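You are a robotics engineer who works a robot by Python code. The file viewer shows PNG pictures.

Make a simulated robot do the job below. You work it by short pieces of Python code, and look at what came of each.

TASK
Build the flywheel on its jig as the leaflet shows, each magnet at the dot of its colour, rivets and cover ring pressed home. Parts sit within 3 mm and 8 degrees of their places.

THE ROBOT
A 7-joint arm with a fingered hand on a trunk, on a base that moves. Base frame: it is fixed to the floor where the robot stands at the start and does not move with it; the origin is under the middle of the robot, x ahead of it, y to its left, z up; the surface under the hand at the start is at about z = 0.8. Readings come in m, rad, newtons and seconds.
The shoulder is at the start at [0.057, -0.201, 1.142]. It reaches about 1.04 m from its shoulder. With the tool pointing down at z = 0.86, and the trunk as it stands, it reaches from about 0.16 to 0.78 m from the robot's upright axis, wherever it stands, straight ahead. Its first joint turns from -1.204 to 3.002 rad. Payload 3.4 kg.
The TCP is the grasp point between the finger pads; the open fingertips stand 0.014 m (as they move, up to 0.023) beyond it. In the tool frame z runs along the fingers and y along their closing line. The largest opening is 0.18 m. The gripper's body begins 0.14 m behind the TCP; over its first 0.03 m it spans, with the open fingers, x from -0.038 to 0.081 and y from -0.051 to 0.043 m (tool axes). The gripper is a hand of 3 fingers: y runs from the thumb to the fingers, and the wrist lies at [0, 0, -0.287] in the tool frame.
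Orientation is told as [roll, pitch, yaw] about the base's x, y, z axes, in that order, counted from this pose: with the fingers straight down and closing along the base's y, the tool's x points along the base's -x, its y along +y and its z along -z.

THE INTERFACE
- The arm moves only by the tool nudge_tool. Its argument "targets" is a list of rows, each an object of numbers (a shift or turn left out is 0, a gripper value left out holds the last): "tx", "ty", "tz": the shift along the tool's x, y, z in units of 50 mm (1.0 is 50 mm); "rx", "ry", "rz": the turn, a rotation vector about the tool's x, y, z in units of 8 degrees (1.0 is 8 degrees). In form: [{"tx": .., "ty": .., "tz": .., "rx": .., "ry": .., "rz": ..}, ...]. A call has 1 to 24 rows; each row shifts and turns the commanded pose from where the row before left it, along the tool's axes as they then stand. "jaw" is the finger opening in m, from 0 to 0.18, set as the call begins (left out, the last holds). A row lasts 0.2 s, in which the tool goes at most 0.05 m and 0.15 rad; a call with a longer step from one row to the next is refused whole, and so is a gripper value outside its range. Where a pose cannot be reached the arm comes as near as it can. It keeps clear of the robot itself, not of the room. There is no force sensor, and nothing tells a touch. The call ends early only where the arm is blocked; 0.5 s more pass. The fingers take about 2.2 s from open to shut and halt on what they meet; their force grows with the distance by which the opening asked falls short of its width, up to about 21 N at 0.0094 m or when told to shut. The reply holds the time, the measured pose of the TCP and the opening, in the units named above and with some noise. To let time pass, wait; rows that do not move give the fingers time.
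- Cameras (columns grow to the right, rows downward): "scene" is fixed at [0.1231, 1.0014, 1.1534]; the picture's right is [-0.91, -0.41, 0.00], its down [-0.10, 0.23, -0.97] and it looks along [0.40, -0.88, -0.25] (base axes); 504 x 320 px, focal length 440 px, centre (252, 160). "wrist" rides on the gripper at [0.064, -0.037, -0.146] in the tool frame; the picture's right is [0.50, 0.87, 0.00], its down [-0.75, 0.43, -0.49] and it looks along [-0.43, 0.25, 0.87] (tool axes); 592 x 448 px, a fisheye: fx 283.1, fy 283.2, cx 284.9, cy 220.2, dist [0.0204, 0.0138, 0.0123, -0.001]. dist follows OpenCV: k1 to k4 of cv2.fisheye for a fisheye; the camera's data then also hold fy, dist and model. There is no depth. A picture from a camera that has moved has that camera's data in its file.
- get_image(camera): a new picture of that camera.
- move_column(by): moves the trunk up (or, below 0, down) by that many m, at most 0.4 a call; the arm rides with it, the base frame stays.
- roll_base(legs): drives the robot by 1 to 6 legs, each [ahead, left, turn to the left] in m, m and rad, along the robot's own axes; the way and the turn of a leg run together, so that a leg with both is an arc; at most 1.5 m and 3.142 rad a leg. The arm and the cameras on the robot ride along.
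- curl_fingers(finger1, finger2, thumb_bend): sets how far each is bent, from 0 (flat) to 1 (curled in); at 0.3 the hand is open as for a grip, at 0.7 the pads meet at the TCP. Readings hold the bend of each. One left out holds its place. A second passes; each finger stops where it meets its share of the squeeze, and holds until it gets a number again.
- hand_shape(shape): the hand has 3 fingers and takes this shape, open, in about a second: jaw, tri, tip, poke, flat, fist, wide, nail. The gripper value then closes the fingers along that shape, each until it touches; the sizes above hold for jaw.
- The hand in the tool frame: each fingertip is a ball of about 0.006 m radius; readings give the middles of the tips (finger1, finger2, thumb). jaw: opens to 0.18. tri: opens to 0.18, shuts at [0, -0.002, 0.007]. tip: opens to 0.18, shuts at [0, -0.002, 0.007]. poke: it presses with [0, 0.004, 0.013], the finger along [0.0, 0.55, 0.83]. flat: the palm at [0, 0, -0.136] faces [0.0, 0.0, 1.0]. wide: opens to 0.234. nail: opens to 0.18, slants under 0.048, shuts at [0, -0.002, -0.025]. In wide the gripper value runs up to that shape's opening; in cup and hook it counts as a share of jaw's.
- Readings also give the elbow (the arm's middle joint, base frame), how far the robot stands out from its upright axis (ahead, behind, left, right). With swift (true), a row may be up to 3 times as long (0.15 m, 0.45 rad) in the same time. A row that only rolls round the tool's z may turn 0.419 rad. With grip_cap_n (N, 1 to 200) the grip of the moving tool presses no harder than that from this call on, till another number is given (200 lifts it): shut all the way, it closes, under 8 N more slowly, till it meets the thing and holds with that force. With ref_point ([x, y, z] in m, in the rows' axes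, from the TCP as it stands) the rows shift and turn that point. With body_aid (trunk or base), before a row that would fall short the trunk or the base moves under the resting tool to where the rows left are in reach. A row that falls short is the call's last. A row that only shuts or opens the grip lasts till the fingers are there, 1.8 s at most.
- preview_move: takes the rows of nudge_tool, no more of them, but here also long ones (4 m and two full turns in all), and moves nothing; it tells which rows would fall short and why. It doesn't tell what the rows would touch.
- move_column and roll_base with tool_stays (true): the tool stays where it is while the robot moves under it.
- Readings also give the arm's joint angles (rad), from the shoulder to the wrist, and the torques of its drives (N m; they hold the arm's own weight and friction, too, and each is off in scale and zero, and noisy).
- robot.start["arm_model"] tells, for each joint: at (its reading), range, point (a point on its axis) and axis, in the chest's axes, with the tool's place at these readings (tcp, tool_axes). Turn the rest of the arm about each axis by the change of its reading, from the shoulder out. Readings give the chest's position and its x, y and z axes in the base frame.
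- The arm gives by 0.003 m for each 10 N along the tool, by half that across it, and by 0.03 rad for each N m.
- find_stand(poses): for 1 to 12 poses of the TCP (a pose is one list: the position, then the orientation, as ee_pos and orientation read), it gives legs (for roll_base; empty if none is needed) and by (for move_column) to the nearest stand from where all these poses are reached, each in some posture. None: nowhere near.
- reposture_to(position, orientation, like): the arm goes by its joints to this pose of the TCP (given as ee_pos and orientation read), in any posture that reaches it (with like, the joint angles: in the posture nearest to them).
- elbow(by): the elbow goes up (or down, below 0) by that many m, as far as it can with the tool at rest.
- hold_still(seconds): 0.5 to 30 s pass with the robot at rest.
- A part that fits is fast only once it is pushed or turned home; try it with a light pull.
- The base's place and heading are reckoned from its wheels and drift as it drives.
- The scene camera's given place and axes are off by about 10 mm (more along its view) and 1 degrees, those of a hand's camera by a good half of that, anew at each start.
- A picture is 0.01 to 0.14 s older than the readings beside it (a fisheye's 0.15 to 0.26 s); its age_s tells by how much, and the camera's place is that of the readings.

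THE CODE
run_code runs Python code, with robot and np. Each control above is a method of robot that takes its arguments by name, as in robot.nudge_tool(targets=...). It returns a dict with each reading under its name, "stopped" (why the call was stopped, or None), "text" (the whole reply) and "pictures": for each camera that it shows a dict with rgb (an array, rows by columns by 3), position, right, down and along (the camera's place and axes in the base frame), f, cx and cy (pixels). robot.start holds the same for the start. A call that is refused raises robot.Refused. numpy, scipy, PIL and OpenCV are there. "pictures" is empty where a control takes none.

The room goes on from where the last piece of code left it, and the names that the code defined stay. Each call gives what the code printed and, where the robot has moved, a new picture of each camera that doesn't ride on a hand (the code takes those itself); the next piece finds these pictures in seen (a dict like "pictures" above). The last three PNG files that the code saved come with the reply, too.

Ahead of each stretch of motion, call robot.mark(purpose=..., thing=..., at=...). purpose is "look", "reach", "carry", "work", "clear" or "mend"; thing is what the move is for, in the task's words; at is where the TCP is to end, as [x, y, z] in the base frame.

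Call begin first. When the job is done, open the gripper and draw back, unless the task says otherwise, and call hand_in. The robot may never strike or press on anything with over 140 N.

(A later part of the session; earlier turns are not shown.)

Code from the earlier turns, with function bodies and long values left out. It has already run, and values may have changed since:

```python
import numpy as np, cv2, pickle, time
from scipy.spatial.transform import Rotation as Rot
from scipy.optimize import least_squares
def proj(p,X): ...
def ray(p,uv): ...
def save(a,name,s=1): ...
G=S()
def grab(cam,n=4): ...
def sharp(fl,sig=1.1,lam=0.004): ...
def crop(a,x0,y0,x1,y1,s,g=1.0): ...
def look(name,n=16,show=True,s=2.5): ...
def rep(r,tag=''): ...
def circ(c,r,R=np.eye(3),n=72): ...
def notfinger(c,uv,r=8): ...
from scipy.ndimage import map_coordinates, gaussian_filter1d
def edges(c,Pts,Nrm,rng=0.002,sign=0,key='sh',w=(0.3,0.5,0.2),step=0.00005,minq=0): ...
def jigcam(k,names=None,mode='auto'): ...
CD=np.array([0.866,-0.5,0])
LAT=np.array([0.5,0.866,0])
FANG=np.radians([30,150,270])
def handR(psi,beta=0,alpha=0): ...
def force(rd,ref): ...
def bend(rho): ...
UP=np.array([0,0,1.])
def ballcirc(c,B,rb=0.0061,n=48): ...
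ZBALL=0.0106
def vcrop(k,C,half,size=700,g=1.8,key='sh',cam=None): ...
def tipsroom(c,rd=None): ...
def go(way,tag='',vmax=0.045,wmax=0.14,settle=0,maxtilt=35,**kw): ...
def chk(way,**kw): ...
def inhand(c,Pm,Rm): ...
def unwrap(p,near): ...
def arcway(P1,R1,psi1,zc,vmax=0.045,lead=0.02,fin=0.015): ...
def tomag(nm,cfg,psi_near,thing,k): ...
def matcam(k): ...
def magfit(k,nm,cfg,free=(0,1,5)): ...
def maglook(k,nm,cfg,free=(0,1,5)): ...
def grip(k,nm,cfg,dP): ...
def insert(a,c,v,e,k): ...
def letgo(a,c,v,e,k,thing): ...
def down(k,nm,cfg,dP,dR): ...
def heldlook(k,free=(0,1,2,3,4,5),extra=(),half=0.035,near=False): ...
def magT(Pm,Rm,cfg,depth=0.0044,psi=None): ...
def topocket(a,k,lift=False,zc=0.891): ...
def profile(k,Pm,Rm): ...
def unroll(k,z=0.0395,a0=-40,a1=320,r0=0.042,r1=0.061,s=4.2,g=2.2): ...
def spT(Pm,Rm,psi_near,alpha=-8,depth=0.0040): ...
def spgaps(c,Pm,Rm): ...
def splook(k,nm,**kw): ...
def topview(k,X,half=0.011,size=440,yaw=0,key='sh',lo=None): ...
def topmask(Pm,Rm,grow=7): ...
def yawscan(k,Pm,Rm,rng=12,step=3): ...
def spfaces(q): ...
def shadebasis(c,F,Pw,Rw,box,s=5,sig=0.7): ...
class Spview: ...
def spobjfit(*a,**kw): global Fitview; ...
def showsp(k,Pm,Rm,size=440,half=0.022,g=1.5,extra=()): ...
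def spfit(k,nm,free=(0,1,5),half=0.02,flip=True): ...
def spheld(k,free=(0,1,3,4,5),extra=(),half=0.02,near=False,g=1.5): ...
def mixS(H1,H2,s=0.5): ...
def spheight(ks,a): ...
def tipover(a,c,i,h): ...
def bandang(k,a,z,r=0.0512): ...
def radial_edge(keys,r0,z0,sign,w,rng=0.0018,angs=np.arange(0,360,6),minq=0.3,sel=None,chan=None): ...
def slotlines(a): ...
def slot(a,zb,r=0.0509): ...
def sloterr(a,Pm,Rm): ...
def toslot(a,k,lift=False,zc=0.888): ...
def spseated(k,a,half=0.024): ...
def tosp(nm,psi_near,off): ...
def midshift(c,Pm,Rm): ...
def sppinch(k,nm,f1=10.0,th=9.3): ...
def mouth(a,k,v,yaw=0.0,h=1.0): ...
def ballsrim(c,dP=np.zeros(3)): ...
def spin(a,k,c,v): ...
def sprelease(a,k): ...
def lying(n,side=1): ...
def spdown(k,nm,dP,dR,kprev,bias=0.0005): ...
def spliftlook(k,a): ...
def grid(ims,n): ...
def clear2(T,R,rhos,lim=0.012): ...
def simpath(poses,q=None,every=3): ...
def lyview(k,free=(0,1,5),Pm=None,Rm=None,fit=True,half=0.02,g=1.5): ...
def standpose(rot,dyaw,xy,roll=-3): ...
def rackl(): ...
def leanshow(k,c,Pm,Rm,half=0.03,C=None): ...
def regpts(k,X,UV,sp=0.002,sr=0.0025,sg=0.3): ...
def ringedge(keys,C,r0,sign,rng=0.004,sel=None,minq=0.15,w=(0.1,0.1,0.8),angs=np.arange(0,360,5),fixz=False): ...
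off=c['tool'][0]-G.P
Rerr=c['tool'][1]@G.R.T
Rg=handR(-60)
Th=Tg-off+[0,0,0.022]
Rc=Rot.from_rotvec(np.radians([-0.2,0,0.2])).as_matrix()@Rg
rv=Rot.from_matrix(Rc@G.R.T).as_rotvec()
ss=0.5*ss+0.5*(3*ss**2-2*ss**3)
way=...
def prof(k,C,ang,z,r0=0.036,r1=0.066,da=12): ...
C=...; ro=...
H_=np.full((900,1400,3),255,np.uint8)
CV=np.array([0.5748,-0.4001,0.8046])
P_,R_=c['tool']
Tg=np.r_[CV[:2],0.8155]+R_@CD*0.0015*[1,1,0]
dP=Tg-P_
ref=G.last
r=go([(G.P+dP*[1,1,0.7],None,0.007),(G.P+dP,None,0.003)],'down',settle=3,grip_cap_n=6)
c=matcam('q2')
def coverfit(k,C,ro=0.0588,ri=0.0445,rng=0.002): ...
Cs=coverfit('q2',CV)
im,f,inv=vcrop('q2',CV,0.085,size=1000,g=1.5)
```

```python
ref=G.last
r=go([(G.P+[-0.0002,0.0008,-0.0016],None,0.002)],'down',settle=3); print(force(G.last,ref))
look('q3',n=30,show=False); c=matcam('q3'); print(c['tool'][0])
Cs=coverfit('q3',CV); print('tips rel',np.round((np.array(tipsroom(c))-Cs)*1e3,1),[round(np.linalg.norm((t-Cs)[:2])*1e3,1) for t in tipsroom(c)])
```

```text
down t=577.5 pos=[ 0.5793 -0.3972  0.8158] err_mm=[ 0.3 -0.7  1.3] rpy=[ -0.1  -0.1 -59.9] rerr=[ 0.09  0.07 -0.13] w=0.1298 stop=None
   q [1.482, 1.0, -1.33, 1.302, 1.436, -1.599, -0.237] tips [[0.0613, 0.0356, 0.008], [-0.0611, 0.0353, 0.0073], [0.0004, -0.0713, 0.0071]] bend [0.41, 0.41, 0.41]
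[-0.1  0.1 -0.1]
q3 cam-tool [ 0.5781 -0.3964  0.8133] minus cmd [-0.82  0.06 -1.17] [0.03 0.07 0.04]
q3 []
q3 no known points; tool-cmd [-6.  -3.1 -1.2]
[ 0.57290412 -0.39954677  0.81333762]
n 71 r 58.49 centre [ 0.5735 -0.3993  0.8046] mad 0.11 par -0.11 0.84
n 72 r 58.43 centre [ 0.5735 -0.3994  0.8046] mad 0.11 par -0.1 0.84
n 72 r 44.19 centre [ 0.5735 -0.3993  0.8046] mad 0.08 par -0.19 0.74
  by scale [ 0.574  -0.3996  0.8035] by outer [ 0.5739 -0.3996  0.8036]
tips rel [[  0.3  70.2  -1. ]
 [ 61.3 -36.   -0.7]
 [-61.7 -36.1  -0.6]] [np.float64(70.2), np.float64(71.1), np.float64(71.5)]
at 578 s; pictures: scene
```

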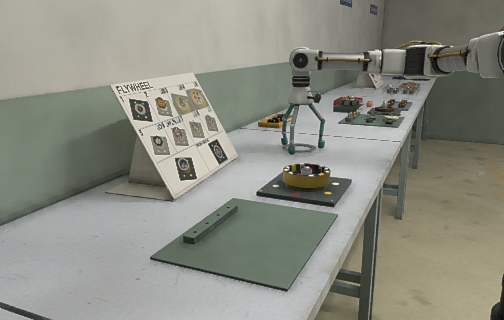

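```python
ref=G.last
r=go([(G.P,None)],'grip',settle=4,jaw=0.106,grip_cap_n=6); print(force(G.last,ref))
look('q4',n=30,show=False); c=matcam('q4')
Cs=coverfit('q4',Cs); print('tips rel',np.round((np.array(tipsroom(c))-Cs)*1e3,1),[round(np.linalg.norm((t-Cs)[:2])*1e3,1) for t in tipsroom(c)])
im,f,inv=vcrop('q4',CV,0.085,size=1000,g=1.5)
for L in[ballcirc(c,t) for t in tipsroom(c)]+[circ(Cs,0.0588),circ(Cs,0.0445)]: cv2.polylines(im,[np.round(f(L)*16).astype(np.int32)],False,(255,255,0),1,cv2.LINE_AA,4)
save(im,'a.png'); G.H=inhand(c,Cs,np.eye(3))
```

```text
grip t=579.6 pos=[ 0.5788 -0.3959  0.8194] err_mm=[-0.2  0.6  4.9] rpy=[  0.1  -0.1 -59.9] rerr=[ 0.18 -0.08 -0.07] w=0.0979 stop=None
   q [1.485, 0.998, -1.328, 1.297, 1.438, -1.602, -0.239] tips [[0.0497, 0.029, 0.0075], [-0.0488, 0.0282, 0.0081], [-0.0004, -0.0556, 0.0068]] bend [0.47, 0.48, 0.48]
[ 0.4 -0.2  6.5]
q4 cam-tool [ 0.5798 -0.3962  0.818 ] minus cmd [0.82 0.21 3.47] [ 0.11 -0.1  -0.1 ]
q4 []
q4 no known points; tool-cmd [-4.4 -2.9  3.5]
n 55 r 58.97 centre [ 0.5751 -0.3997  0.8035] mad 0.14 par -0.09 0.79
n 55 r 59.00 centre [ 0.575  -0.3997  0.8035] mad 0.16 par -0.1 0.8
n 72 r 44.60 centre [ 0.5751 -0.3996  0.8035] mad 0.07 par -0.18 0.72
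  by scale [ 0.5749 -0.3996  0.8039] by outer [ 0.5748 -0.3995  0.8041]
tips rel [[  1.3  56.9   3.4]
 [ 49.7 -28.8   3.6]
 [-47.1 -28.7   3.5]] [np.float64(57.0), np.float64(57.5), np.float64(55.1)]
at 580 s; pictures: scene, a.png
```

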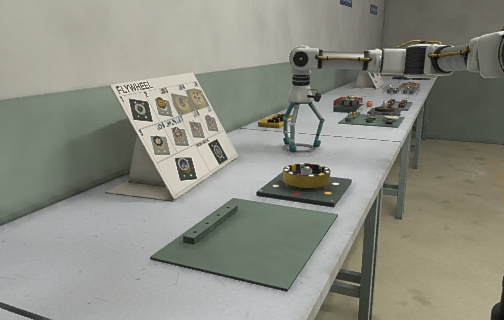

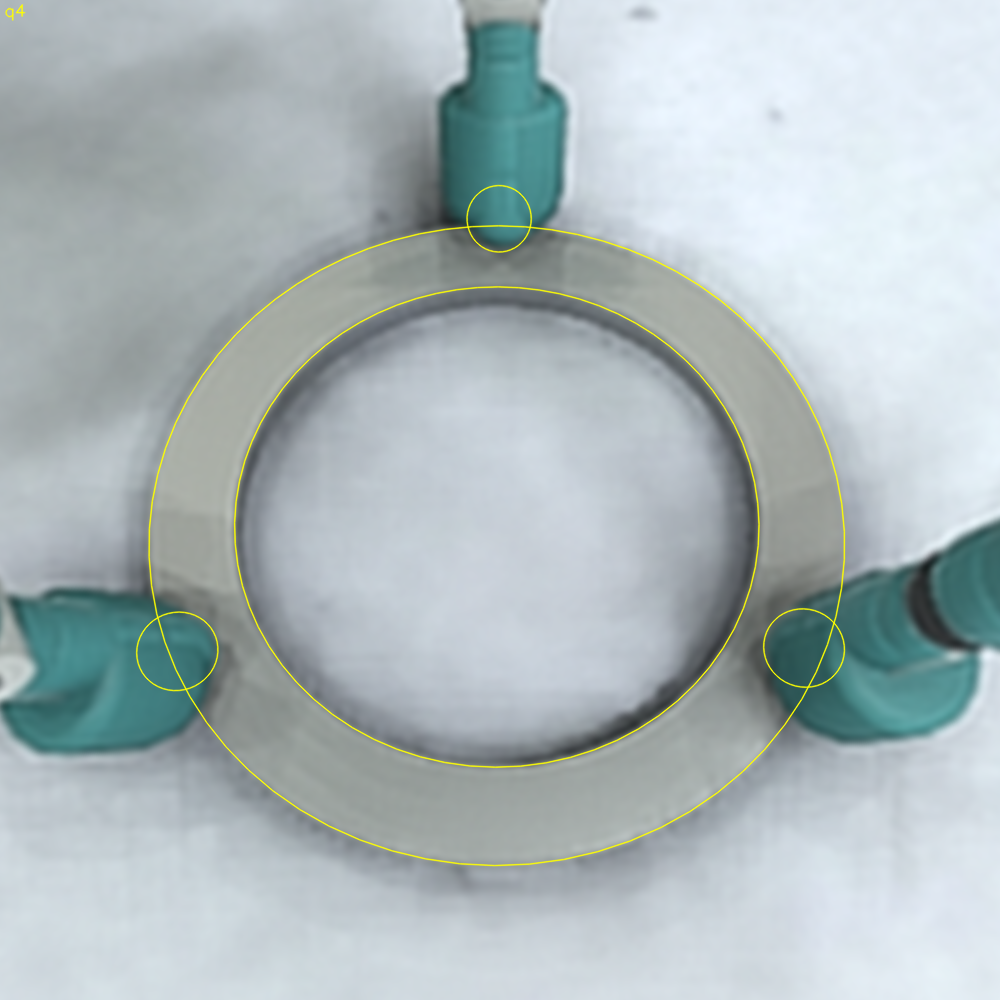

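```python
robot.mark(purpose='mend',thing='cover ring',at=(G.P-[0,0,0.003]).tolist()); Pq=G.P.copy()
r=go([(G.P+[0,0,0.008],None,0.008)],'up',settle=3,jaw=0.127,grip_cap_n=20); print(force(G.last,ref))
ref=G.last
r=go([(Pq+[0,0,0.002],None,0.006),(Pq-[0,0,0.0025],None,0.0025)],'down',settle=3); print(force(G.last,ref))
def covlook(k,C,show=True,half=0.085,g=1.5):
    look(k,n=30,show=False); c=matcam(k)
    Cs=coverfit(k,C,ro=0.0595,ri=0.04503); print('  tool',c['tool'][0].round(4),'tips rel',np.round((np.array(tipsroom(c))-Cs)*1e3,1).tolist(),[round(float(np.linalg.norm((t-Cs)[:2])*1e3),1) for t in tipsroom(c)])
    im,f,inv=vcrop(k,Cs,half,size=1000,g=g)
    for L in[ballcirc(c,t) for t in tipsroom(c)]+[circ(Cs,0.0595),circ(Cs,0.045)]: cv2.polylines(im,[np.round(f(L)*16).astype(np.int32)],False,(255,255,0),1,cv2.LINE_AA,4)
    if show: save(im,'a.png')
    return c,Cs
c,Cs=covlook('q5',np.array([0.5745,-0.3998,0.802]))
```

```text
up t=580.5 pos=[ 0.5784 -0.3966  0.8228] err_mm=[-0.6 -0.1  0.3] rpy=[ -0.1  -0.1 -59.7] rerr=[0.04 0.04 0.1 ] w=0.128 stop=None
   q [1.491, 1.002, -1.325, 1.306, 1.438, -1.614, -0.234] tips [[0.0606, 0.0353, 0.0069], [-0.0607, 0.0354, 0.0065], [0.0003, -0.0697, 0.0081]] bend [0.42, 0.42, 0.41]
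[ 0.4 -0.3 -0.9]
down t=581.8 pos=[ 0.5786 -0.397   0.8142] err_mm=[-0.4 -0.5  2.2] rpy=[  0.1  -0.1 -59.7] rerr=[ 0.21 -0.13  0.1 ] w=0.1279 stop=None
   q [1.475, 1.002, -1.325, 1.307, 1.433, -1.595, -0.236] tips [[0.0606, 0.0353, 0.0069], [-0.0607, 0.0354, 0.0065], [0.0003, -0.0697, 0.0081]] bend [0.42, 0.42, 0.41]
[-0.6  0.2  3.5]
q5 cam-tool [ 0.5783 -0.3962  0.8139] minus cmd [-0.67  0.3   1.86] [ 0.13 -0.19  0.03]
q5 []
q5 no known points; tool-cmd [-5.9 -2.9  1.9]
n 69 r 59.94 centre [ 0.5759 -0.4003  0.802 ] mad 0.15 par -0.1 0.83
n 69 r 60.02 centre [ 0.576  -0.4003  0.802 ] mad 0.16 par -0.11 0.84
n 72 r 45.41 centre [ 0.576  -0.4003  0.802 ] mad 0.06 par -0.2 0.76
  by scale [ 0.5754 -0.4     0.8033] by outer [ 0.5754 -0.4     0.8034]
  tool [ 0.5731 -0.3993  0.8139] tips rel [[-0.8, 70.1, -0.2], [60.0, -34.9, 0.2], [-61.5, -34.7, -0.2]] [70.1, 69.4, 70.6]
at 582 s; pictures: scene, a.png
```

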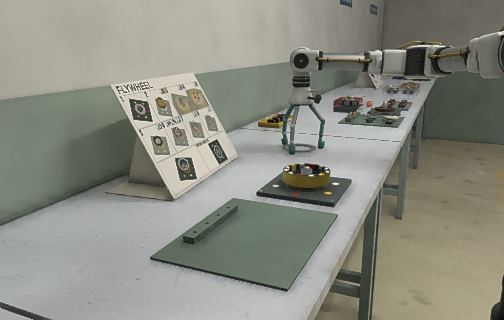

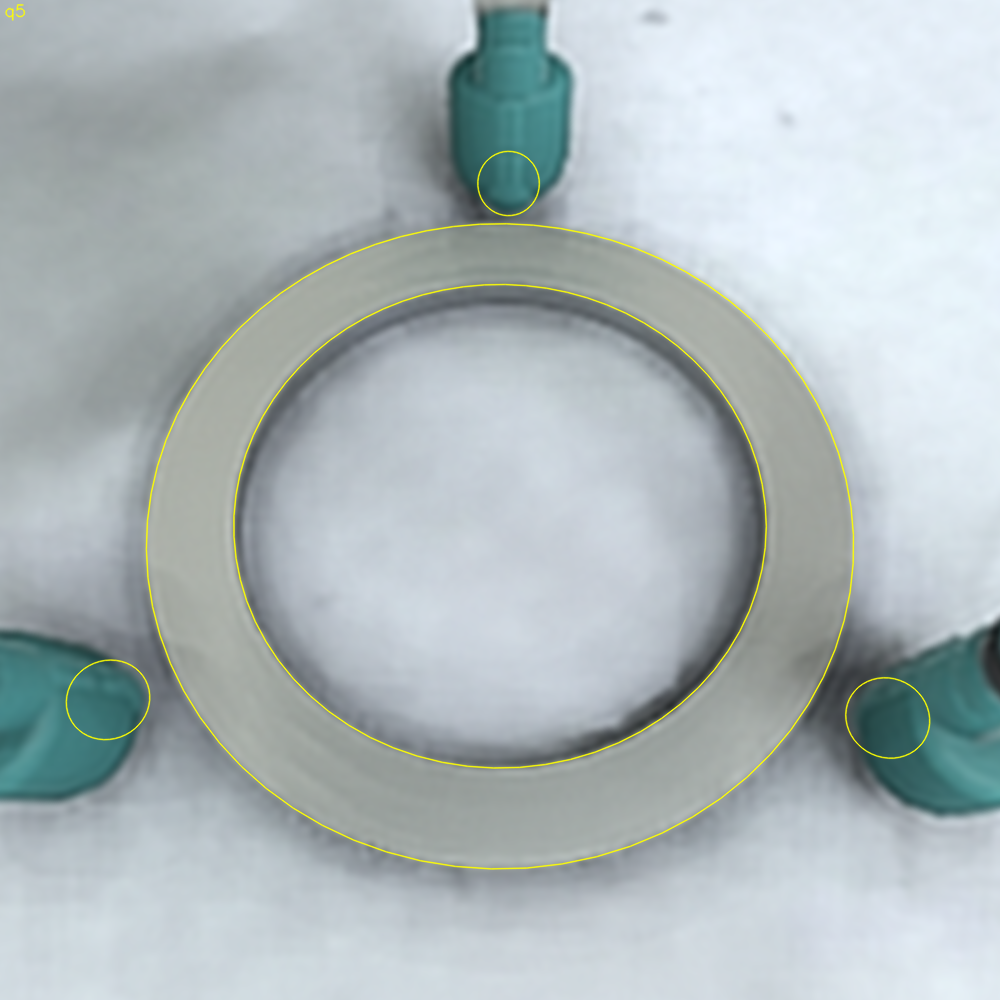

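```python
r=go([(G.P,None)],'grip',settle=4,jaw=0.113,grip_cap_n=4); print(force(G.last,ref))
c,Cs=covlook('q6',Cs)
```

```text
grip t=583.5 pos=[ 0.579  -0.3969  0.8142] err_mm=[ 0.  -0.4  2.2] rpy=[  0.1  -0.1 -59.7] rerr=[ 0.21 -0.13  0.1 ] w=0.1133 stop=None
   q [1.475, 1.002, -1.325, 1.304, 1.435, -1.595, -0.237] tips [[0.0542, 0.0313, 0.0075], [-0.0554, 0.0317, 0.007], [-0.0007, -0.0632, 0.0069]] bend [0.45, 0.45, 0.45]
[-0.2  0.7  3.6]
q6 cam-tool [ 0.5785 -0.3961  0.8139] minus cmd [-0.41  0.4   1.86] [ 0.17 -0.22  0.03]
q6 []
q6 no known points; tool-cmd [-5.6 -2.8  1.9]
n 61 r 59.48 centre [ 0.5752 -0.4003  0.8033] mad 0.12 par -0.11 0.83
n 61 r 59.49 centre [ 0.5751 -0.4003  0.8033] mad 0.11 par -0.1 0.83
n 72 r 45.00 centre [ 0.5751 -0.4003  0.8033] mad 0.06 par -0.19 0.75
  by scale [ 0.5751 -0.4003  0.8032] by outer [ 0.5751 -0.4003  0.8033]
  tool [ 0.5733 -0.3992  0.8139] tips rel [[-0.5, 63.0, -0.0], [54.7, -31.7, 0.3], [-54.8, -31.9, -0.2]] [63.0, 63.3, 63.4]
at 583 s; pictures: scene, a.png
```

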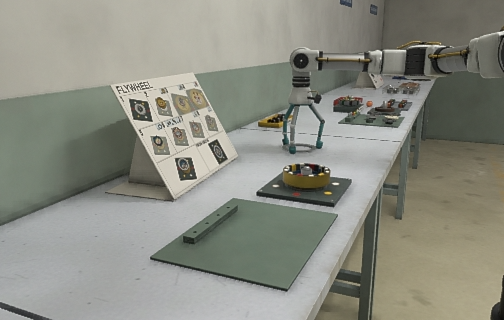

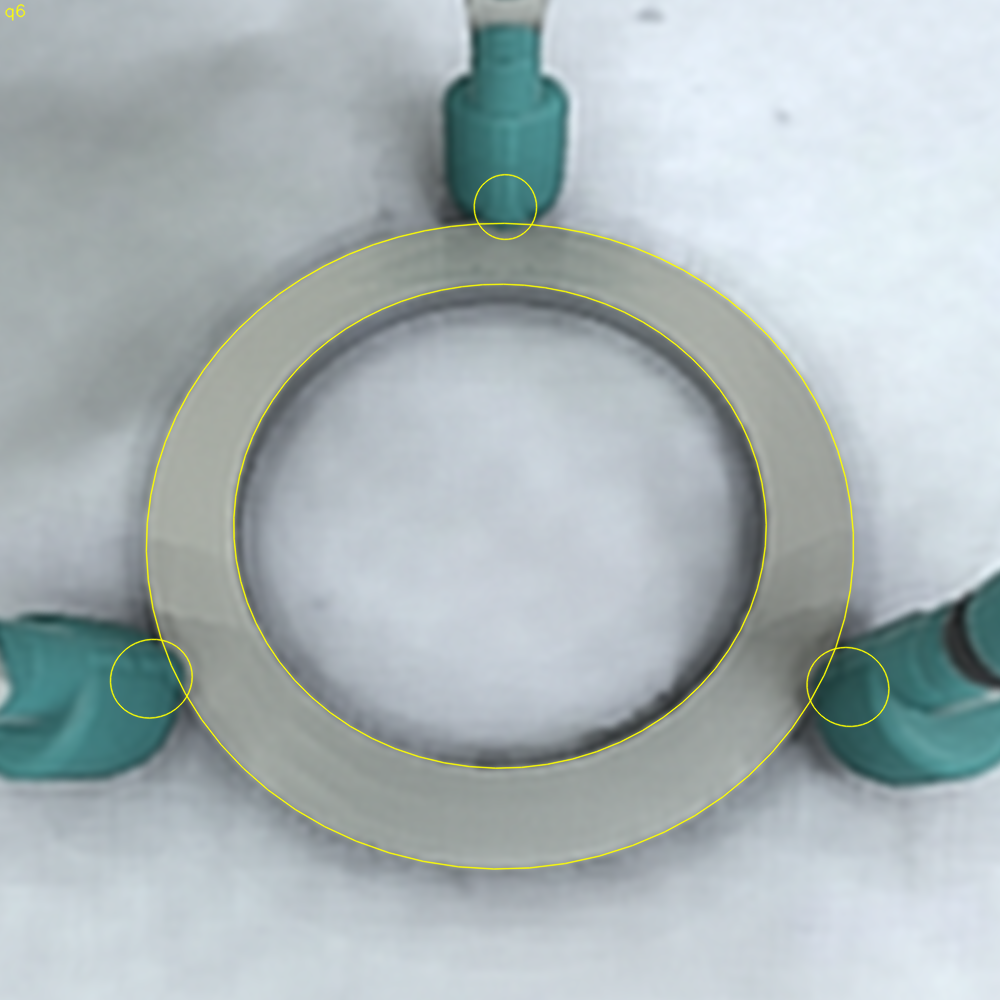

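```python
r=go([(G.P,None)],'grip',settle=3,jaw=0.109,grip_cap_n=3.5); print(force(G.last,ref))
c,Cs=covlook('q7',Cs)
```

```text
grip t=584.4 pos=[ 0.579  -0.397   0.8144] err_mm=[ 0.  -0.5  2.4] rpy=[  0.2  -0.1 -59.7] rerr=[ 0.27 -0.23  0.1 ] w=0.1118 stop=None
   q [1.475, 1.002, -1.323, 1.304, 1.435, -1.593, -0.237] tips [[0.0542, 0.0313, 0.0075], [-0.0554, 0.0317, 0.007], [0.0002, -0.0625, 0.0067]] bend [0.45, 0.45, 0.45]
[-0.3  0.6  3.6]
q7 cam-tool [ 0.5786 -0.3961  0.8141] minus cmd [-0.33  0.38  2.08] [ 0.2  -0.25  0.03]
q7 []
q7 no known points; tool-cmd [-5.6 -2.8  2.1]
n 59 r 59.57 centre [ 0.5754 -0.4003  0.8032] mad 0.13 par -0.1 0.83
n 59 r 59.58 centre [ 0.5754 -0.4004  0.8032] mad 0.12 par -0.11 0.83
n 72 r 45.07 centre [ 0.5754 -0.4004  0.8032] mad 0.05 par -0.2 0.76
  by scale [ 0.5753 -0.4004  0.8034] by outer [ 0.5753 -0.4003  0.8035]
  tool [ 0.5734 -0.3992  0.8141] tips rel [[-0.6, 63.0, 0.1], [54.6, -31.7, 0.4], [-54.8, -30.7, -0.1]] [63.0, 63.1, 62.8]
at 584 s; pictures: scene, a.png
```

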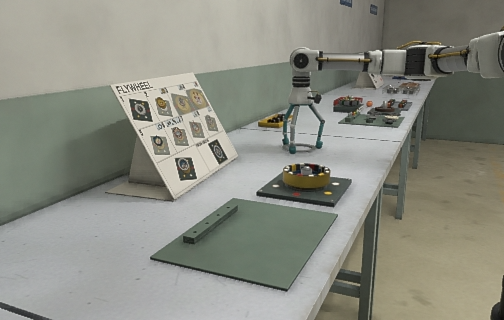

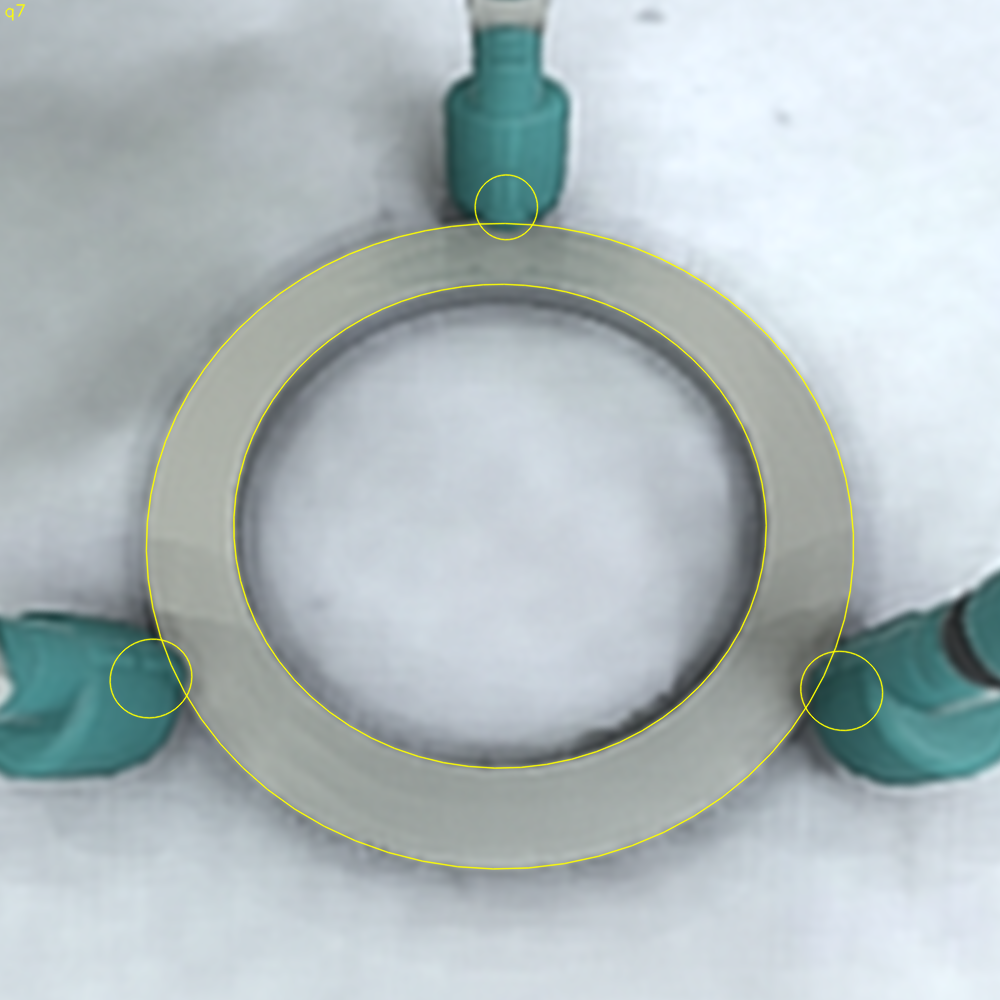

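```python
G.H=inhand(c,Cs,np.eye(3))
robot.mark(purpose='carry',thing='cover ring',at=[0.429,0.001,0.865])
r=go([(G.P+[0,0,0.009],None,0.003)],'lift',settle=3); print(force(G.last,ref))
c,Cs=covlook('q8',Cs+[0,0,0.006])
```

```text
lift t=586.0 pos=[ 0.5782 -0.3955  0.8214] err_mm=[-0.8  1.   0.4] rpy=[ -0.1  -0.1 -59.8] rerr=[ 0.07 -0.01 -0.02] w=0.1088 stop=None
   q [1.485, 1.0, -1.319, 1.306, 1.435, -1.614, -0.236] tips [[0.0522, 0.0305, 0.0073], [-0.0531, 0.0298, 0.0077], [-0.0003, -0.0599, 0.0076]] bend [0.46, 0.46, 0.46]
[-0.5 -0.1  0.5]
q8 cam-tool [ 0.5783 -0.396   0.8207] minus cmd [-0.67  0.42 -0.3 ] [ 0.11  0.05 -0.09]
q8 []
q8 no known points; tool-cmd [-5.9 -2.7 -0.3]
n 39 r 59.35 centre [ 0.5734 -0.4001  0.8094] mad 0.45 par -0.1 0.76
n 41 r 57.61 centre [ 0.573  -0.3979  0.8094] mad 0.22 par -0.09 0.8
n 72 r 43.12 centre [ 0.5728 -0.3969  0.8094] mad 0.12 par -0.18 0.72
  by scale [ 0.5757 -0.3984  0.8022] by outer [ 0.5751 -0.399   0.8041]
  tool [ 0.5731 -0.3992  0.8207] tips rel [[-0.9, 58.9, 7.8], [51.0, -32.7, 7.9], [-53.1, -31.7, 8.0]] [58.9, 60.6, 61.8]
at 586 s; pictures: scene, a.png
```

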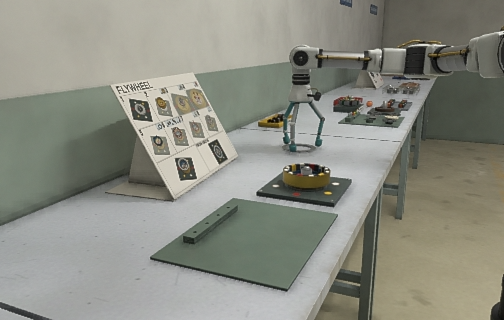

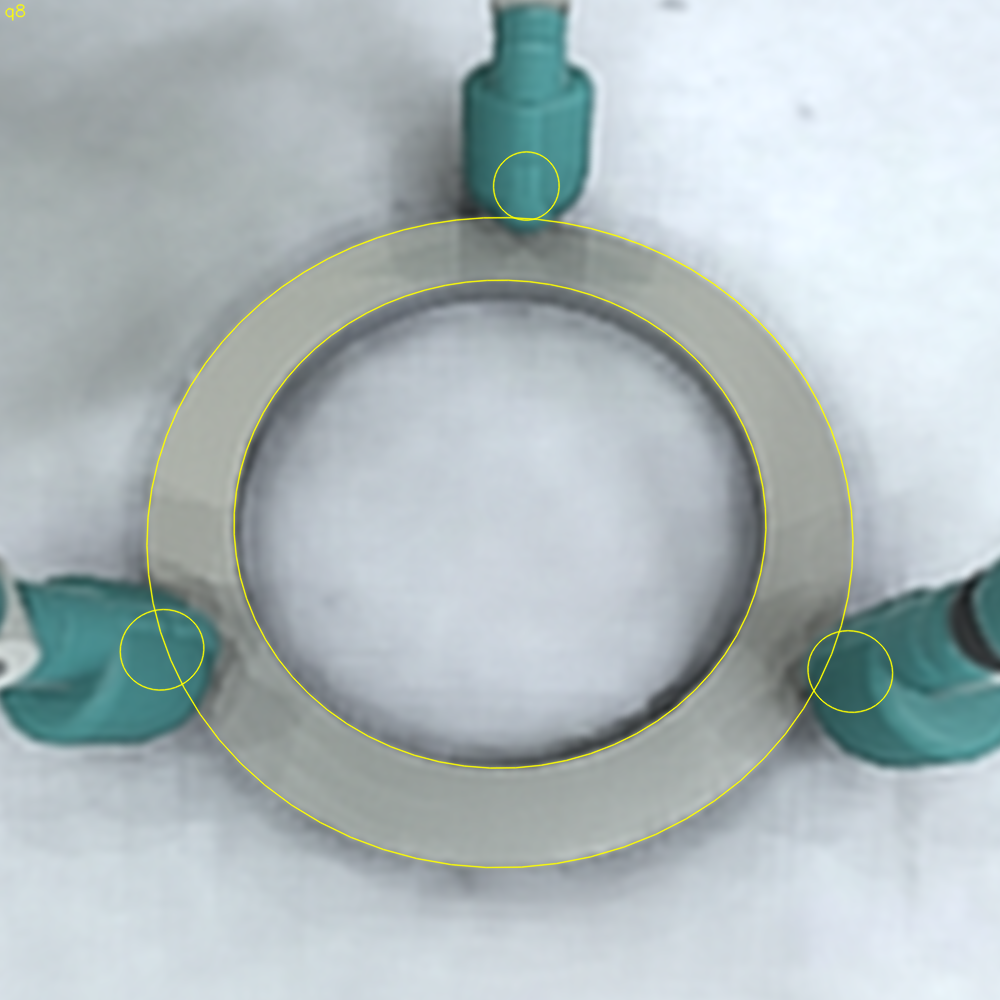

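```python
r=robot.get_image(camera='wrist'); print(r['text'][:700])
ims=[]
for k in['q3','q4','q5','q7','q8']:
    c=G.cams[k]; row=[]
    for i in range(3):
        P_,R_=c['tool']; u=np.array([np.cos(FANG[i]),np.sin(FANG[i]),0]); X=P_+R_@(u*0.062+[0,0,0.009]); im,f,inv=vcrop(k,X,0.018,size=300,g=1.6)
        cv2.polylines(im,[np.round(f(ballcirc(c,tipsroom(c)[i]))*16).astype(np.int32)],False,(255,255,0),1,cv2.LINE_AA,4); row.append(im)
    ims.append(np.vstack(row))
save(np.hstack(ims),'a.png')
```

```text
taken
at 586 s; pictures: a.png
```

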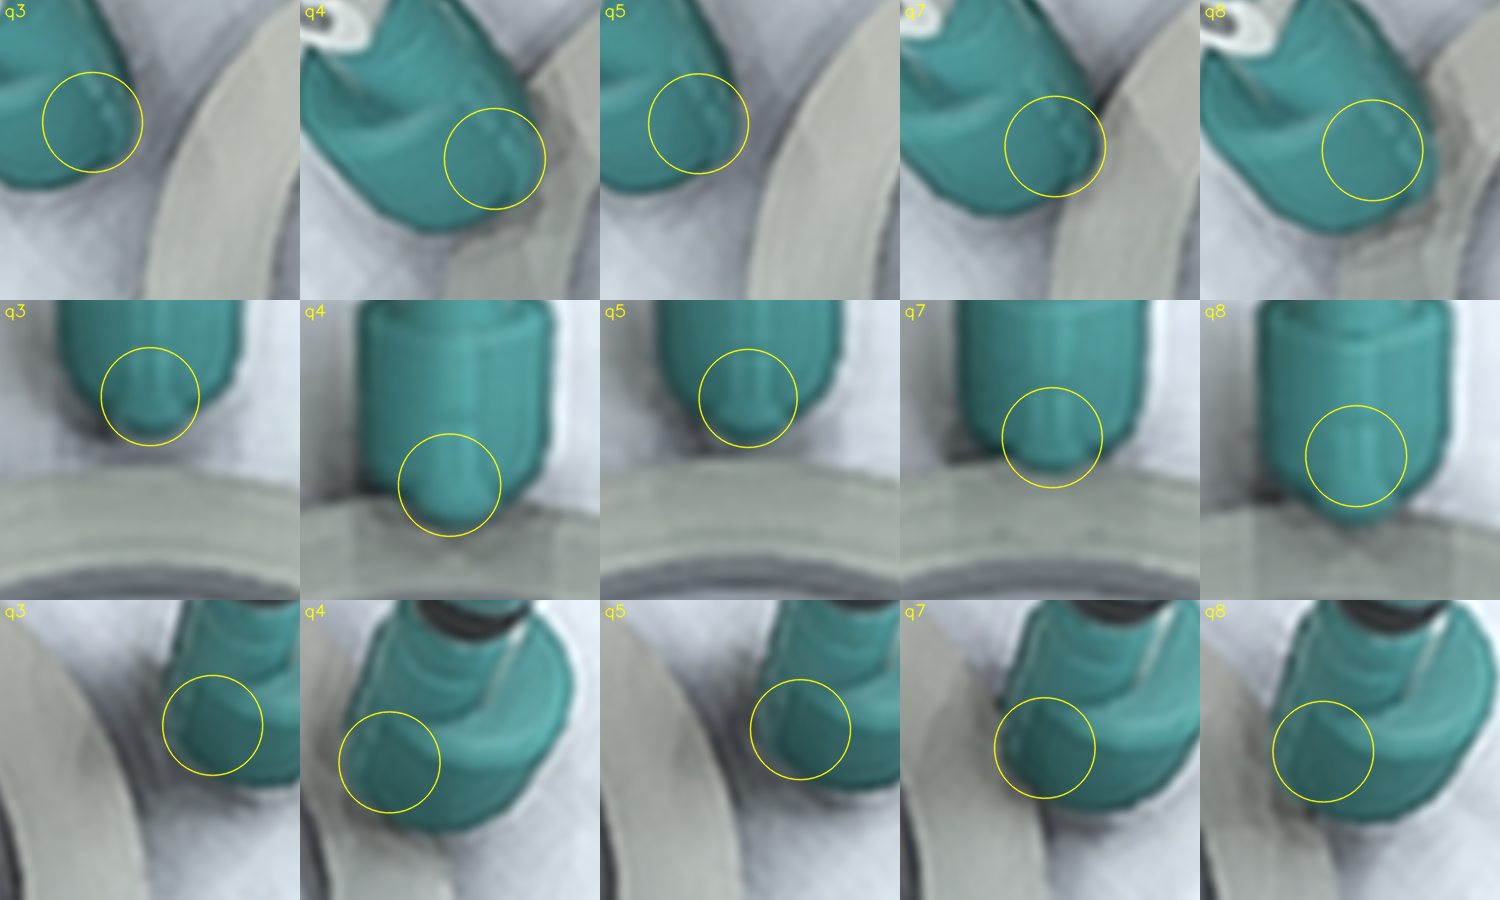

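```python
RO,RI=0.0595,0.04503
def frame(n):
    n=n/np.linalg.norm(n); return Rot.from_rotvec(np.cross(UP,n)/max(np.linalg.norm(np.cross(UP,n)),1e-9)*np.arccos(np.clip(n[2],-1,1))).as_matrix()
def covpose(k,C,R=np.eye(3),tilt=True,rngs=(0.004,0.002,0.0015),spec=None,quiet=False):
    c=G.cams[k]; C=np.array(C,float); spec=spec or [(RO,-1,(1,0,-1),0.02,0.5),(RI,1,(0.4,0.4,0.2),0.1,1.0)]
    for rng in rngs:
        obs=[]
        for r0,sg,w,mq,wt in spec:
            A=np.radians(np.arange(0,360,3)); N=np.c_[np.cos(A),np.sin(A),0*A]@R.T; uv,ok,q,s=edges(c,C+N*r0,N,rng=rng,sign=sg,key='fl',w=w)
            obs+=[(uv[i],r0,wt) for i in range(len(A)) if ok[i] and q[i]>mq and 6<uv[i][0]<586 and 6<uv[i][1]<442 and notfinger(c,uv[i],5)]
        D=np.array([np.ravel(ray(c,o[0])) for o in obs]); r0=np.array([o[1] for o in obs]); wt=np.array([o[2] for o in obs])
        def mk(x): return C+x[:3]*1e-3,(Rot.from_rotvec(np.radians([x[3],x[4],0])).as_matrix()@R if tilt else R)
        def res(x):
            Cn,Rn=mk(x); n=Rn[:,2]; t=((Cn-c['position'])@n)/(D@n); return np.r_[(np.linalg.norm(c['position']+D*t[:,None]-Cn,axis=1)-r0)*1e3*wt,x*1e-3]
        s=least_squares(res,np.zeros(5),loss='cauchy',f_scale=0.2); C,R=mk(s.x)
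    if not quiet: print(' ',k,'centre',C.round(4),'tilt xy',np.degrees(Rot.from_matrix(R).as_rotvec())[:2].round(2),'n',len(obs),'mad',np.median(np.abs(s.fun[:-5])).round(2))
    return C,R
def covshow(k,C,R,half=0.09,g=1.5,size=1000,name='a.png',extra=()):
    c=G.cams[k]; im,f,inv=vcrop(k,C,half,size=size,g=g)
    for L in[ballcirc(c,t) for t in tipsroom(c)]+[circ(C,RO,R),circ(C,RI,R)]+list(extra): cv2.polylines(im,[np.round(f(L)*16).astype(np.int32)],False,(255,255,0),1,cv2.LINE_AA,4)
    if name: save(im,name)
    return im
def covtips(c,C,R):
    u=c['tool'][1]@CD; u=u-R[:,2]*(u@R[:,2]); u/=np.linalg.norm(u); B=np.c_[u,np.cross(R[:,2],u),R[:,2]]
    T=(np.array(tipsroom(c))-C)@B*1e3; print('  tips (toward camera, across, above top)',T.round(1).tolist(),'r',np.hypot(T[:,0],T[:,1]).round(1)); return T
for k in['q1','q3','q5','q7','q8']:
    C,R=covpose(k,(0.5755,-0.3993,0.8025)); covtips(G.cams[k],C,R)
CV,RV=C,R; c=G.cams['q8']; off=c['tool'][0]-G.P
U=np.array([np.cos(np.radians(150)),np.sin(np.radians(150)),0])
def f2ball(rho): return -CD*(rho*1e-3+0.0015)+[0,0,ZBALL]
Rg=handR(-60,0,4.8); Bp=CV-U*0.0562+[0,0,0.0061]; Tg=Bp-Rg@f2ball(17.5); print(Tg,off)
Rc=Rot.from_rotvec(np.radians([-0.1,0,0.15])).as_matrix()@Rg
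print(chk([(G.P+[0,0,0.008],None),(Tg-off+[0,0,0.005],Rc),(Tg-off-[0,0,0.008],Rc)]))
cp=np.array(G.last['chest position']); cA=G.last['chest axes']; simpath([(Tg-off,Rc)])
```

```text
q1 centre [ 0.5756 -0.4005  0.8027] tilt xy [-0.11  0.28] n 240 mad 0.07
  tips (toward camera, across, above top) [[35.1, -60.5, 22.2], [-70.8, 0.9, 22.5], [35.8, 62.5, 22.1]] r [69.9 70.8 72. ]
  q3 centre [ 0.5748 -0.3999  0.8018] tilt xy [-0.14  0.32] n 239 mad 0.05
  tips (toward camera, across, above top) [[35.6, -60.8, 0.9], [-70.3, 0.6, 1.2], [36.3, 62.2, 0.7]] r [70.5 70.3 72. ]
  q5 centre [ 0.5754 -0.4     0.8034] tilt xy [0.01 0.05] n 235 mad 0.05
  tips (toward camera, across, above top) [[35.7, -60.3, -0.2], [-69.4, 0.3, 0.2], [35.9, 60.8, -0.3]] r [70.1 69.4 70.6]
  q7 centre [ 0.5753 -0.4003  0.8035] tilt xy [-0.1   0.11] n 218 mad 0.07
  tips (toward camera, across, above top) [[31.9, -54.2, 0.1], [-63.2, 0.2, 0.3], [32.1, 54.0, -0.4]] r [62.9 63.2 62.8]
  q8 centre [ 0.5757 -0.3982  0.8022] tilt xy [-0.02  0.43] n 215 mad 0.05
  tips (toward camera, across, above top) [[30.3, -50.3, 7.8], [-60.5, 2.9, 8.3], [30.0, 54.2, 7.6]] r [58.7 60.6 62. ]
[ 0.6087399  -0.41731486  0.82045563] [-0.00589432 -0.00272494 -0.000304  ]
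True
0 [ 1.56  0.74 -1.35  0.75  1.45 -1.66 -0.52] dq 0.55 err 0.0000 0.000 elbow [ 0.28 -0.33  1.11] wrist [ 0.64 -0.43  1.11]
at 586 s; pictures: scene
```

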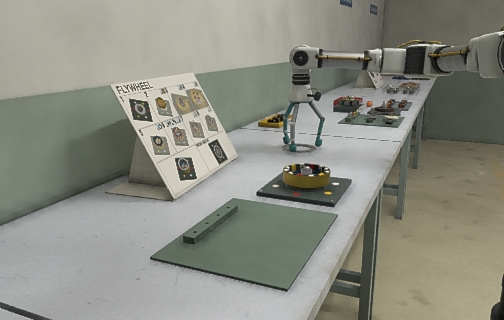

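```python
robot.mark(purpose='mend',thing='cover ring',at=(Tg-off).tolist())
Th=Tg-off+[0,0,0.006]
r=go([(G.P+[0.008,-0.005,0.006],Rot.from_rotvec(0.25*Rot.from_matrix(Rc@G.R.T).as_rotvec()).as_matrix()@G.R),(Th,Rc,0.012)],'over',settle=0,grip_cap_n=25); assert not r['stopped']
r=robot.curl_fingers(finger1=bend(85),thumb_bend=bend(85),finger2=bend(17.5)); rep(r,'curl')
look('q9',n=30,show=False); c=matcam('q9'); C,R=covpose('q9',CV); T=covtips(c,C,R); covshow('q9',C,R);
```

```text
over t=587.6 pos=[ 0.6166 -0.4149  0.8265] err_mm=[ 2.  -0.3 -0.3] rpy=[ -2.6   4.1 -59.8] rerr=[-0.01  0.14  0.13] w=0.109 stop=None
   q [1.564, 0.763, -1.33, 0.806, 1.435, -1.684, -0.492] tips [[0.0522, 0.0305, 0.0073], [-0.0531, 0.0298, 0.0077], [0.0006, -0.0607, 0.0066]] bend [0.46, 0.46, 0.46]
curl t=589.5 pos=[ 0.6149 -0.4137  0.8267] err_mm=[ 0.3  0.9 -0.1] rpy=[ -2.6   4.1 -59.8] rerr=[-0.01  0.14  0.13] w=0.136 stop=None
   q [1.564, 0.766, -1.328, 0.813, 1.436, -1.684, -0.489] tips [[0.0765, 0.0445, 0.007], [-0.015, 0.0099, 0.0071], [0.0004, -0.087, 0.0069]] bend [0.34, 0.65, 0.35]
q9 cam-tool [ 0.6151 -0.4139  0.8264] minus cmd [ 0.5   0.7  -0.33] [0.01 0.15 0.2 ]
q9 []
q9 no known points; tool-cmd [-4.8 -2.6 -0.3]
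  q9 centre [ 0.575  -0.3976  0.8019] tilt xy [-0.49  1.6 ] n 232 mad 0.08
  tips (toward camera, across, above top) [[3.6, -76.7, 19.0], [-58.1, -1.0, 13.5], [3.6, 75.2, 16.1]] r [76.8 58.2 75.3]
at 589 s; pictures: scene, a.png
```

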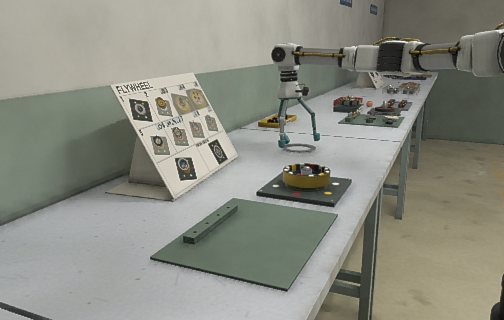

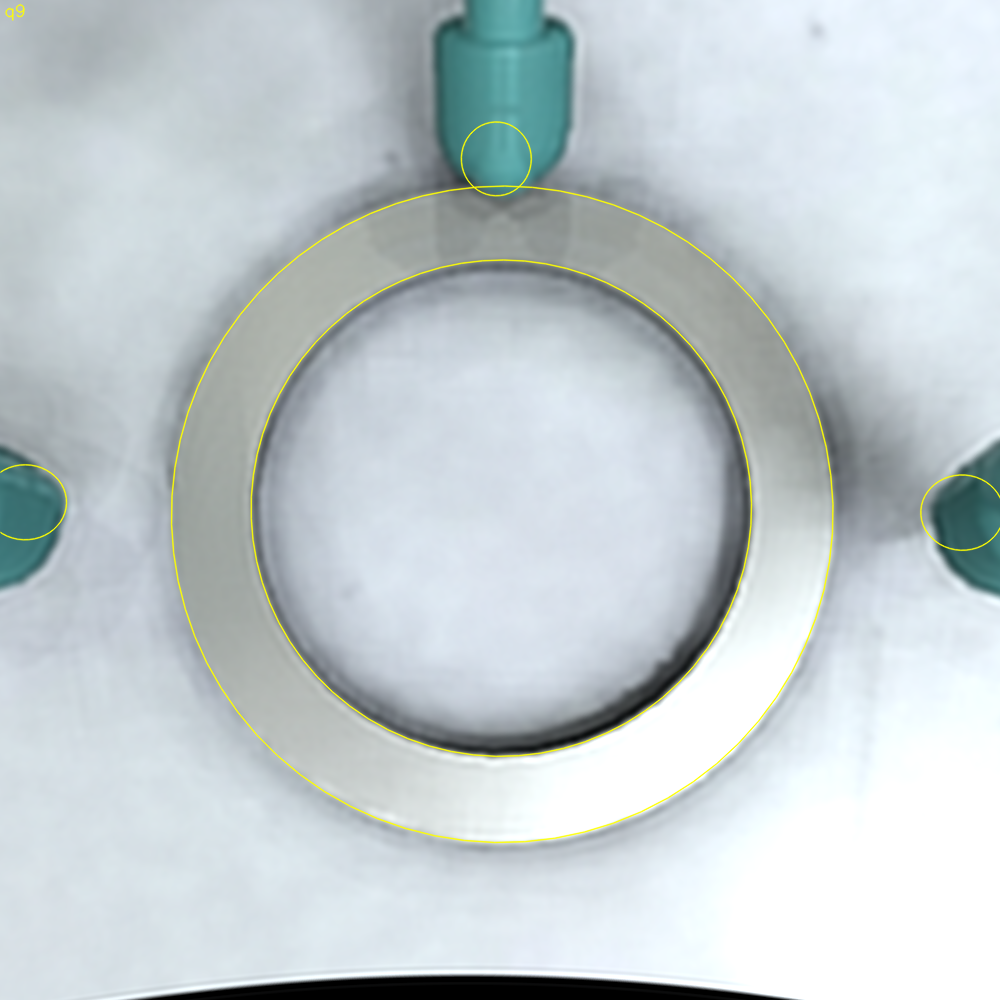

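```python
C,R=covpose('q9',CV,tilt=False); T=covtips(c,C,R); CV=C
V_=np.cross(UP,U); d0=U*(-56.2-T[1,0])*1e-3-V_*(T[:,1].mean())*1e-3; dz=-(T[1,2]-6.1)*1e-3; print(d0*1e3,dz)
robot.mark(purpose='work',thing='cover ring',at=(G.P+d0+[0,0,dz-0.004]).tolist()); ref=G.last
r=go([(G.P+d0+[0,0,dz*0.6],None,0.004),(G.P+d0+[0,0,dz],None,0.003),(G.P+d0-U*0.001+[0,0,dz-0.004],None,0.002)],'tip',settle=3,grip_cap_n=7); print(force(G.last,ref))
look('q10',n=30,show=False); c=matcam('q10'); C,R=covpose('q10',CV+[0,0,0.004],Rot.from_rotvec(-V_*np.radians(5)).as_matrix(),rngs=(0.005,0.003,0.002,0.0015)); T=covtips(c,C,R); covshow('q10',C,R)
sc=grab('scene',16); save(crop(sharp(sc['fl'],0.9,0.02),255,110,345,170,12),'b.png')
```

```text
q9 centre [ 0.5747 -0.3977  0.8017] tilt xy [0. 0.] n 232 mad 0.1
  tips (toward camera, across, above top) [[3.1, -77.4, 17.6], [-58.6, -1.6, 12.5], [2.9, 74.6, 18.0]] r [77.4 58.7 74.6]
[-2.85205635 -0.05346938  0.        ] -0.006428991675732403
tip t=591.3 pos=[ 0.6133 -0.4161  0.8186] err_mm=[ 0.7 -1.   2.3] rpy=[ -2.3   4.  -59.9] rerr=[-0.05 -0.15  0.  ] w=0.136 stop=None
   q [1.545, 0.778, -1.325, 0.833, 1.433, -1.67, -0.482] tips [[0.0765, 0.0445, 0.007], [-0.0157, 0.0084, 0.0069], [0.0004, -0.087, 0.0069]] bend [0.34, 0.65, 0.35]
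[ 0.9 -0.9  3. ]
q10 cam-tool [ 0.6129 -0.4143  0.8171] minus cmd [0.22 0.82 0.77] [-0.04  0.    0.11]
q10 []
q10 no known points; tool-cmd [-5.1 -2.4  0.8]
  q10 centre [ 0.5797 -0.4003  0.817 ] tilt xy [12.34 17.31] n 176 mad 0.09
  tips (toward camera, across, above top) [[6.4, -75.3, -13.0], [-52.1, 2.0, 7.3], [7.9, 76.5, -7.4]] r [75.6 52.1 76.9]
at 591 s; pictures: scene, a.png, b.png
```

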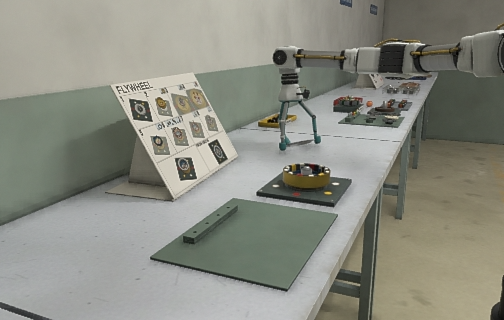

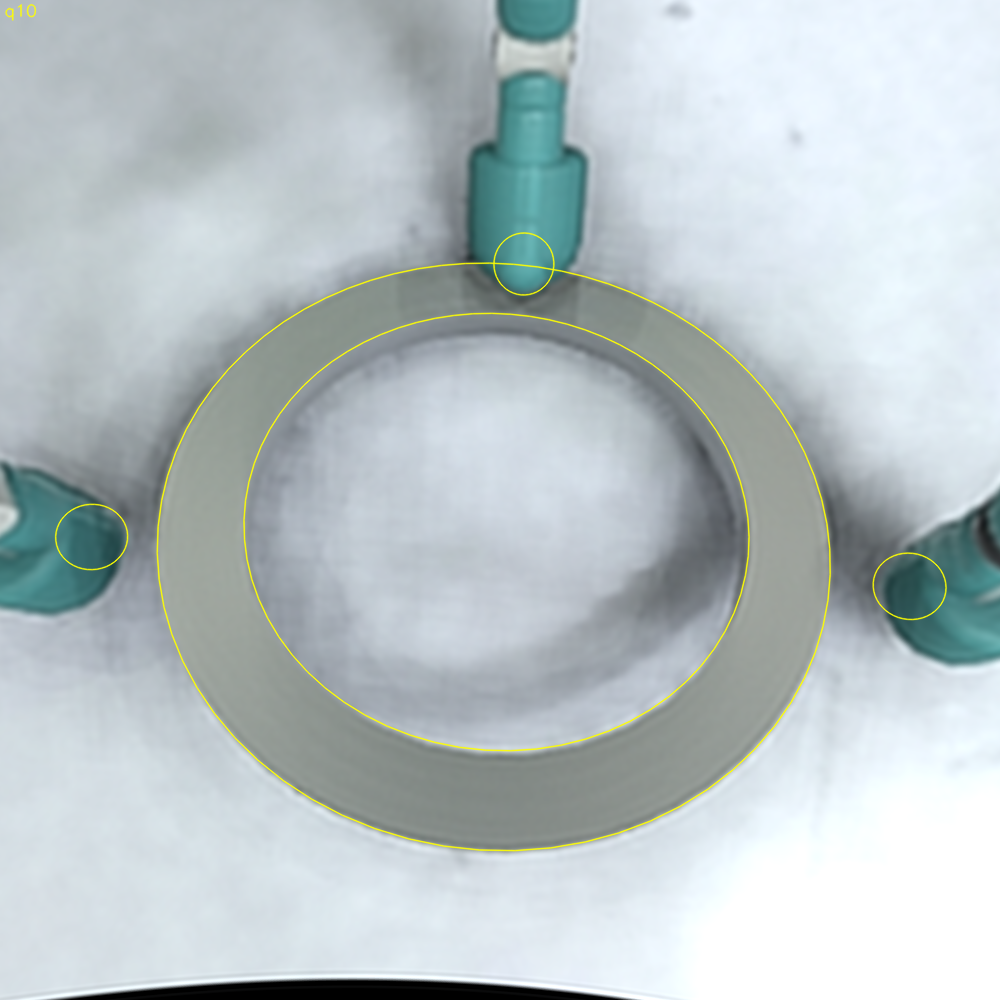

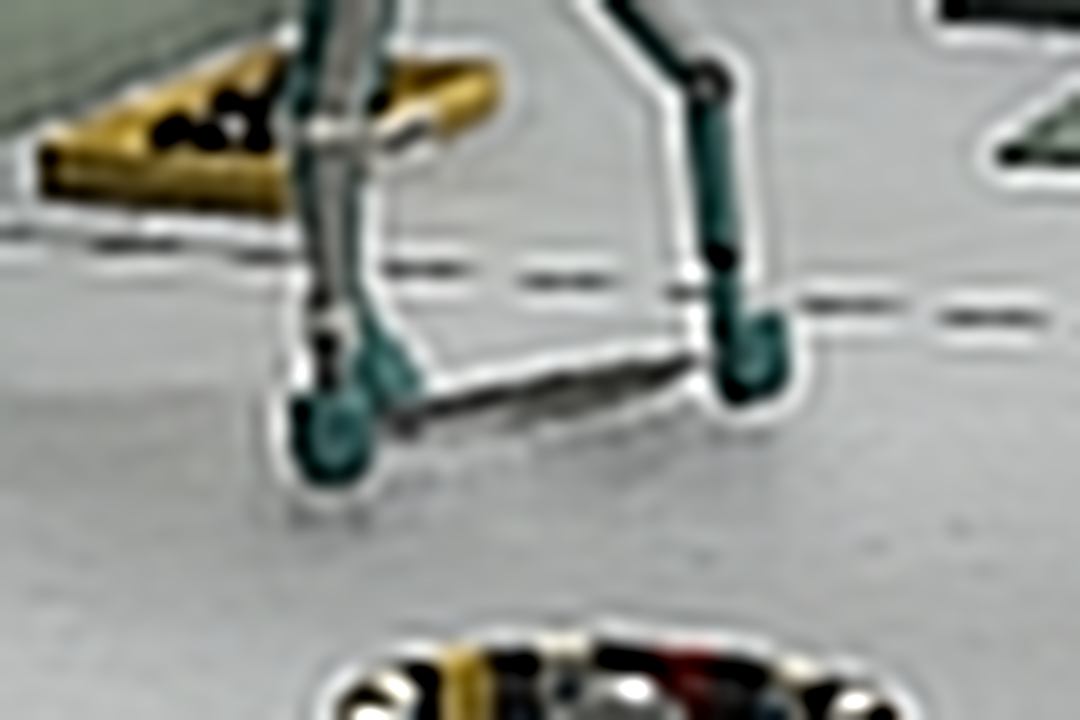

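```python
def about(B,rv):
    Q=Rot.from_rotvec(np.radians(rv)).as_matrix(); Bw=G.P+G.R@B; return Bw-Q@G.R@B,Q@G.R
P1,R1=about(f2ball(17.5),-U*1.2); print('f1 side rises',((R1-G.R)@LAT)[2]*65)
r=go([(P1+[0,0,0.0012],R1,0.001)],'ease',settle=3); print(force(G.last,ref))
def tipview(k,C,R):
    look(k,n=30,show=False); c=matcam(k); C,R=covpose(k,C,R,rngs=(0.005,0.003,0.002,0.0015)); T=covtips(c,C,R); covshow(k,C,R); return c,C,R,T
c,C,R,T=tipview('q11',C-[0,0,0.003],Rot.from_rotvec(Rot.from_matrix(R).as_rotvec()*0.8).as_matrix())
```

```text
f1 side rises 1.3612426424671689
ease t=592.4 pos=[ 0.6117 -0.4159  0.8189] err_mm=[-0.8 -0.5  1.4] rpy=[ -1.4   4.6 -59.8] rerr=[-0.03  0.01  0.05] w=0.136 stop=None
   q [1.543, 0.785, -1.312, 0.833, 1.445, -1.665, -0.489] tips [[0.0765, 0.0445, 0.007], [-0.0148, 0.0084, 0.0063], [0.0004, -0.087, 0.0069]] bend [0.34, 0.65, 0.35]
[ 0.5 -0.5  3.4]
q11 cam-tool [ 0.6115 -0.4149  0.8189] minus cmd [-0.97  0.42  1.36] [-0.06 -0.15  0.08]
q11 []
q11 no known points; tool-cmd [-6.3 -2.8  1.4]
  q11 centre [ 0.5762 -0.3988  0.8131] tilt xy [ 8.09 12.38] n 218 mad 0.1
  tips (toward camera, across, above top) [[6.9, -75.1, -2.8], [-53.2, 1.8, 7.6], [6.7, 76.8, -3.6]] r [75.4 53.2 77.1]
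at 592 s; pictures: scene, a.png
```

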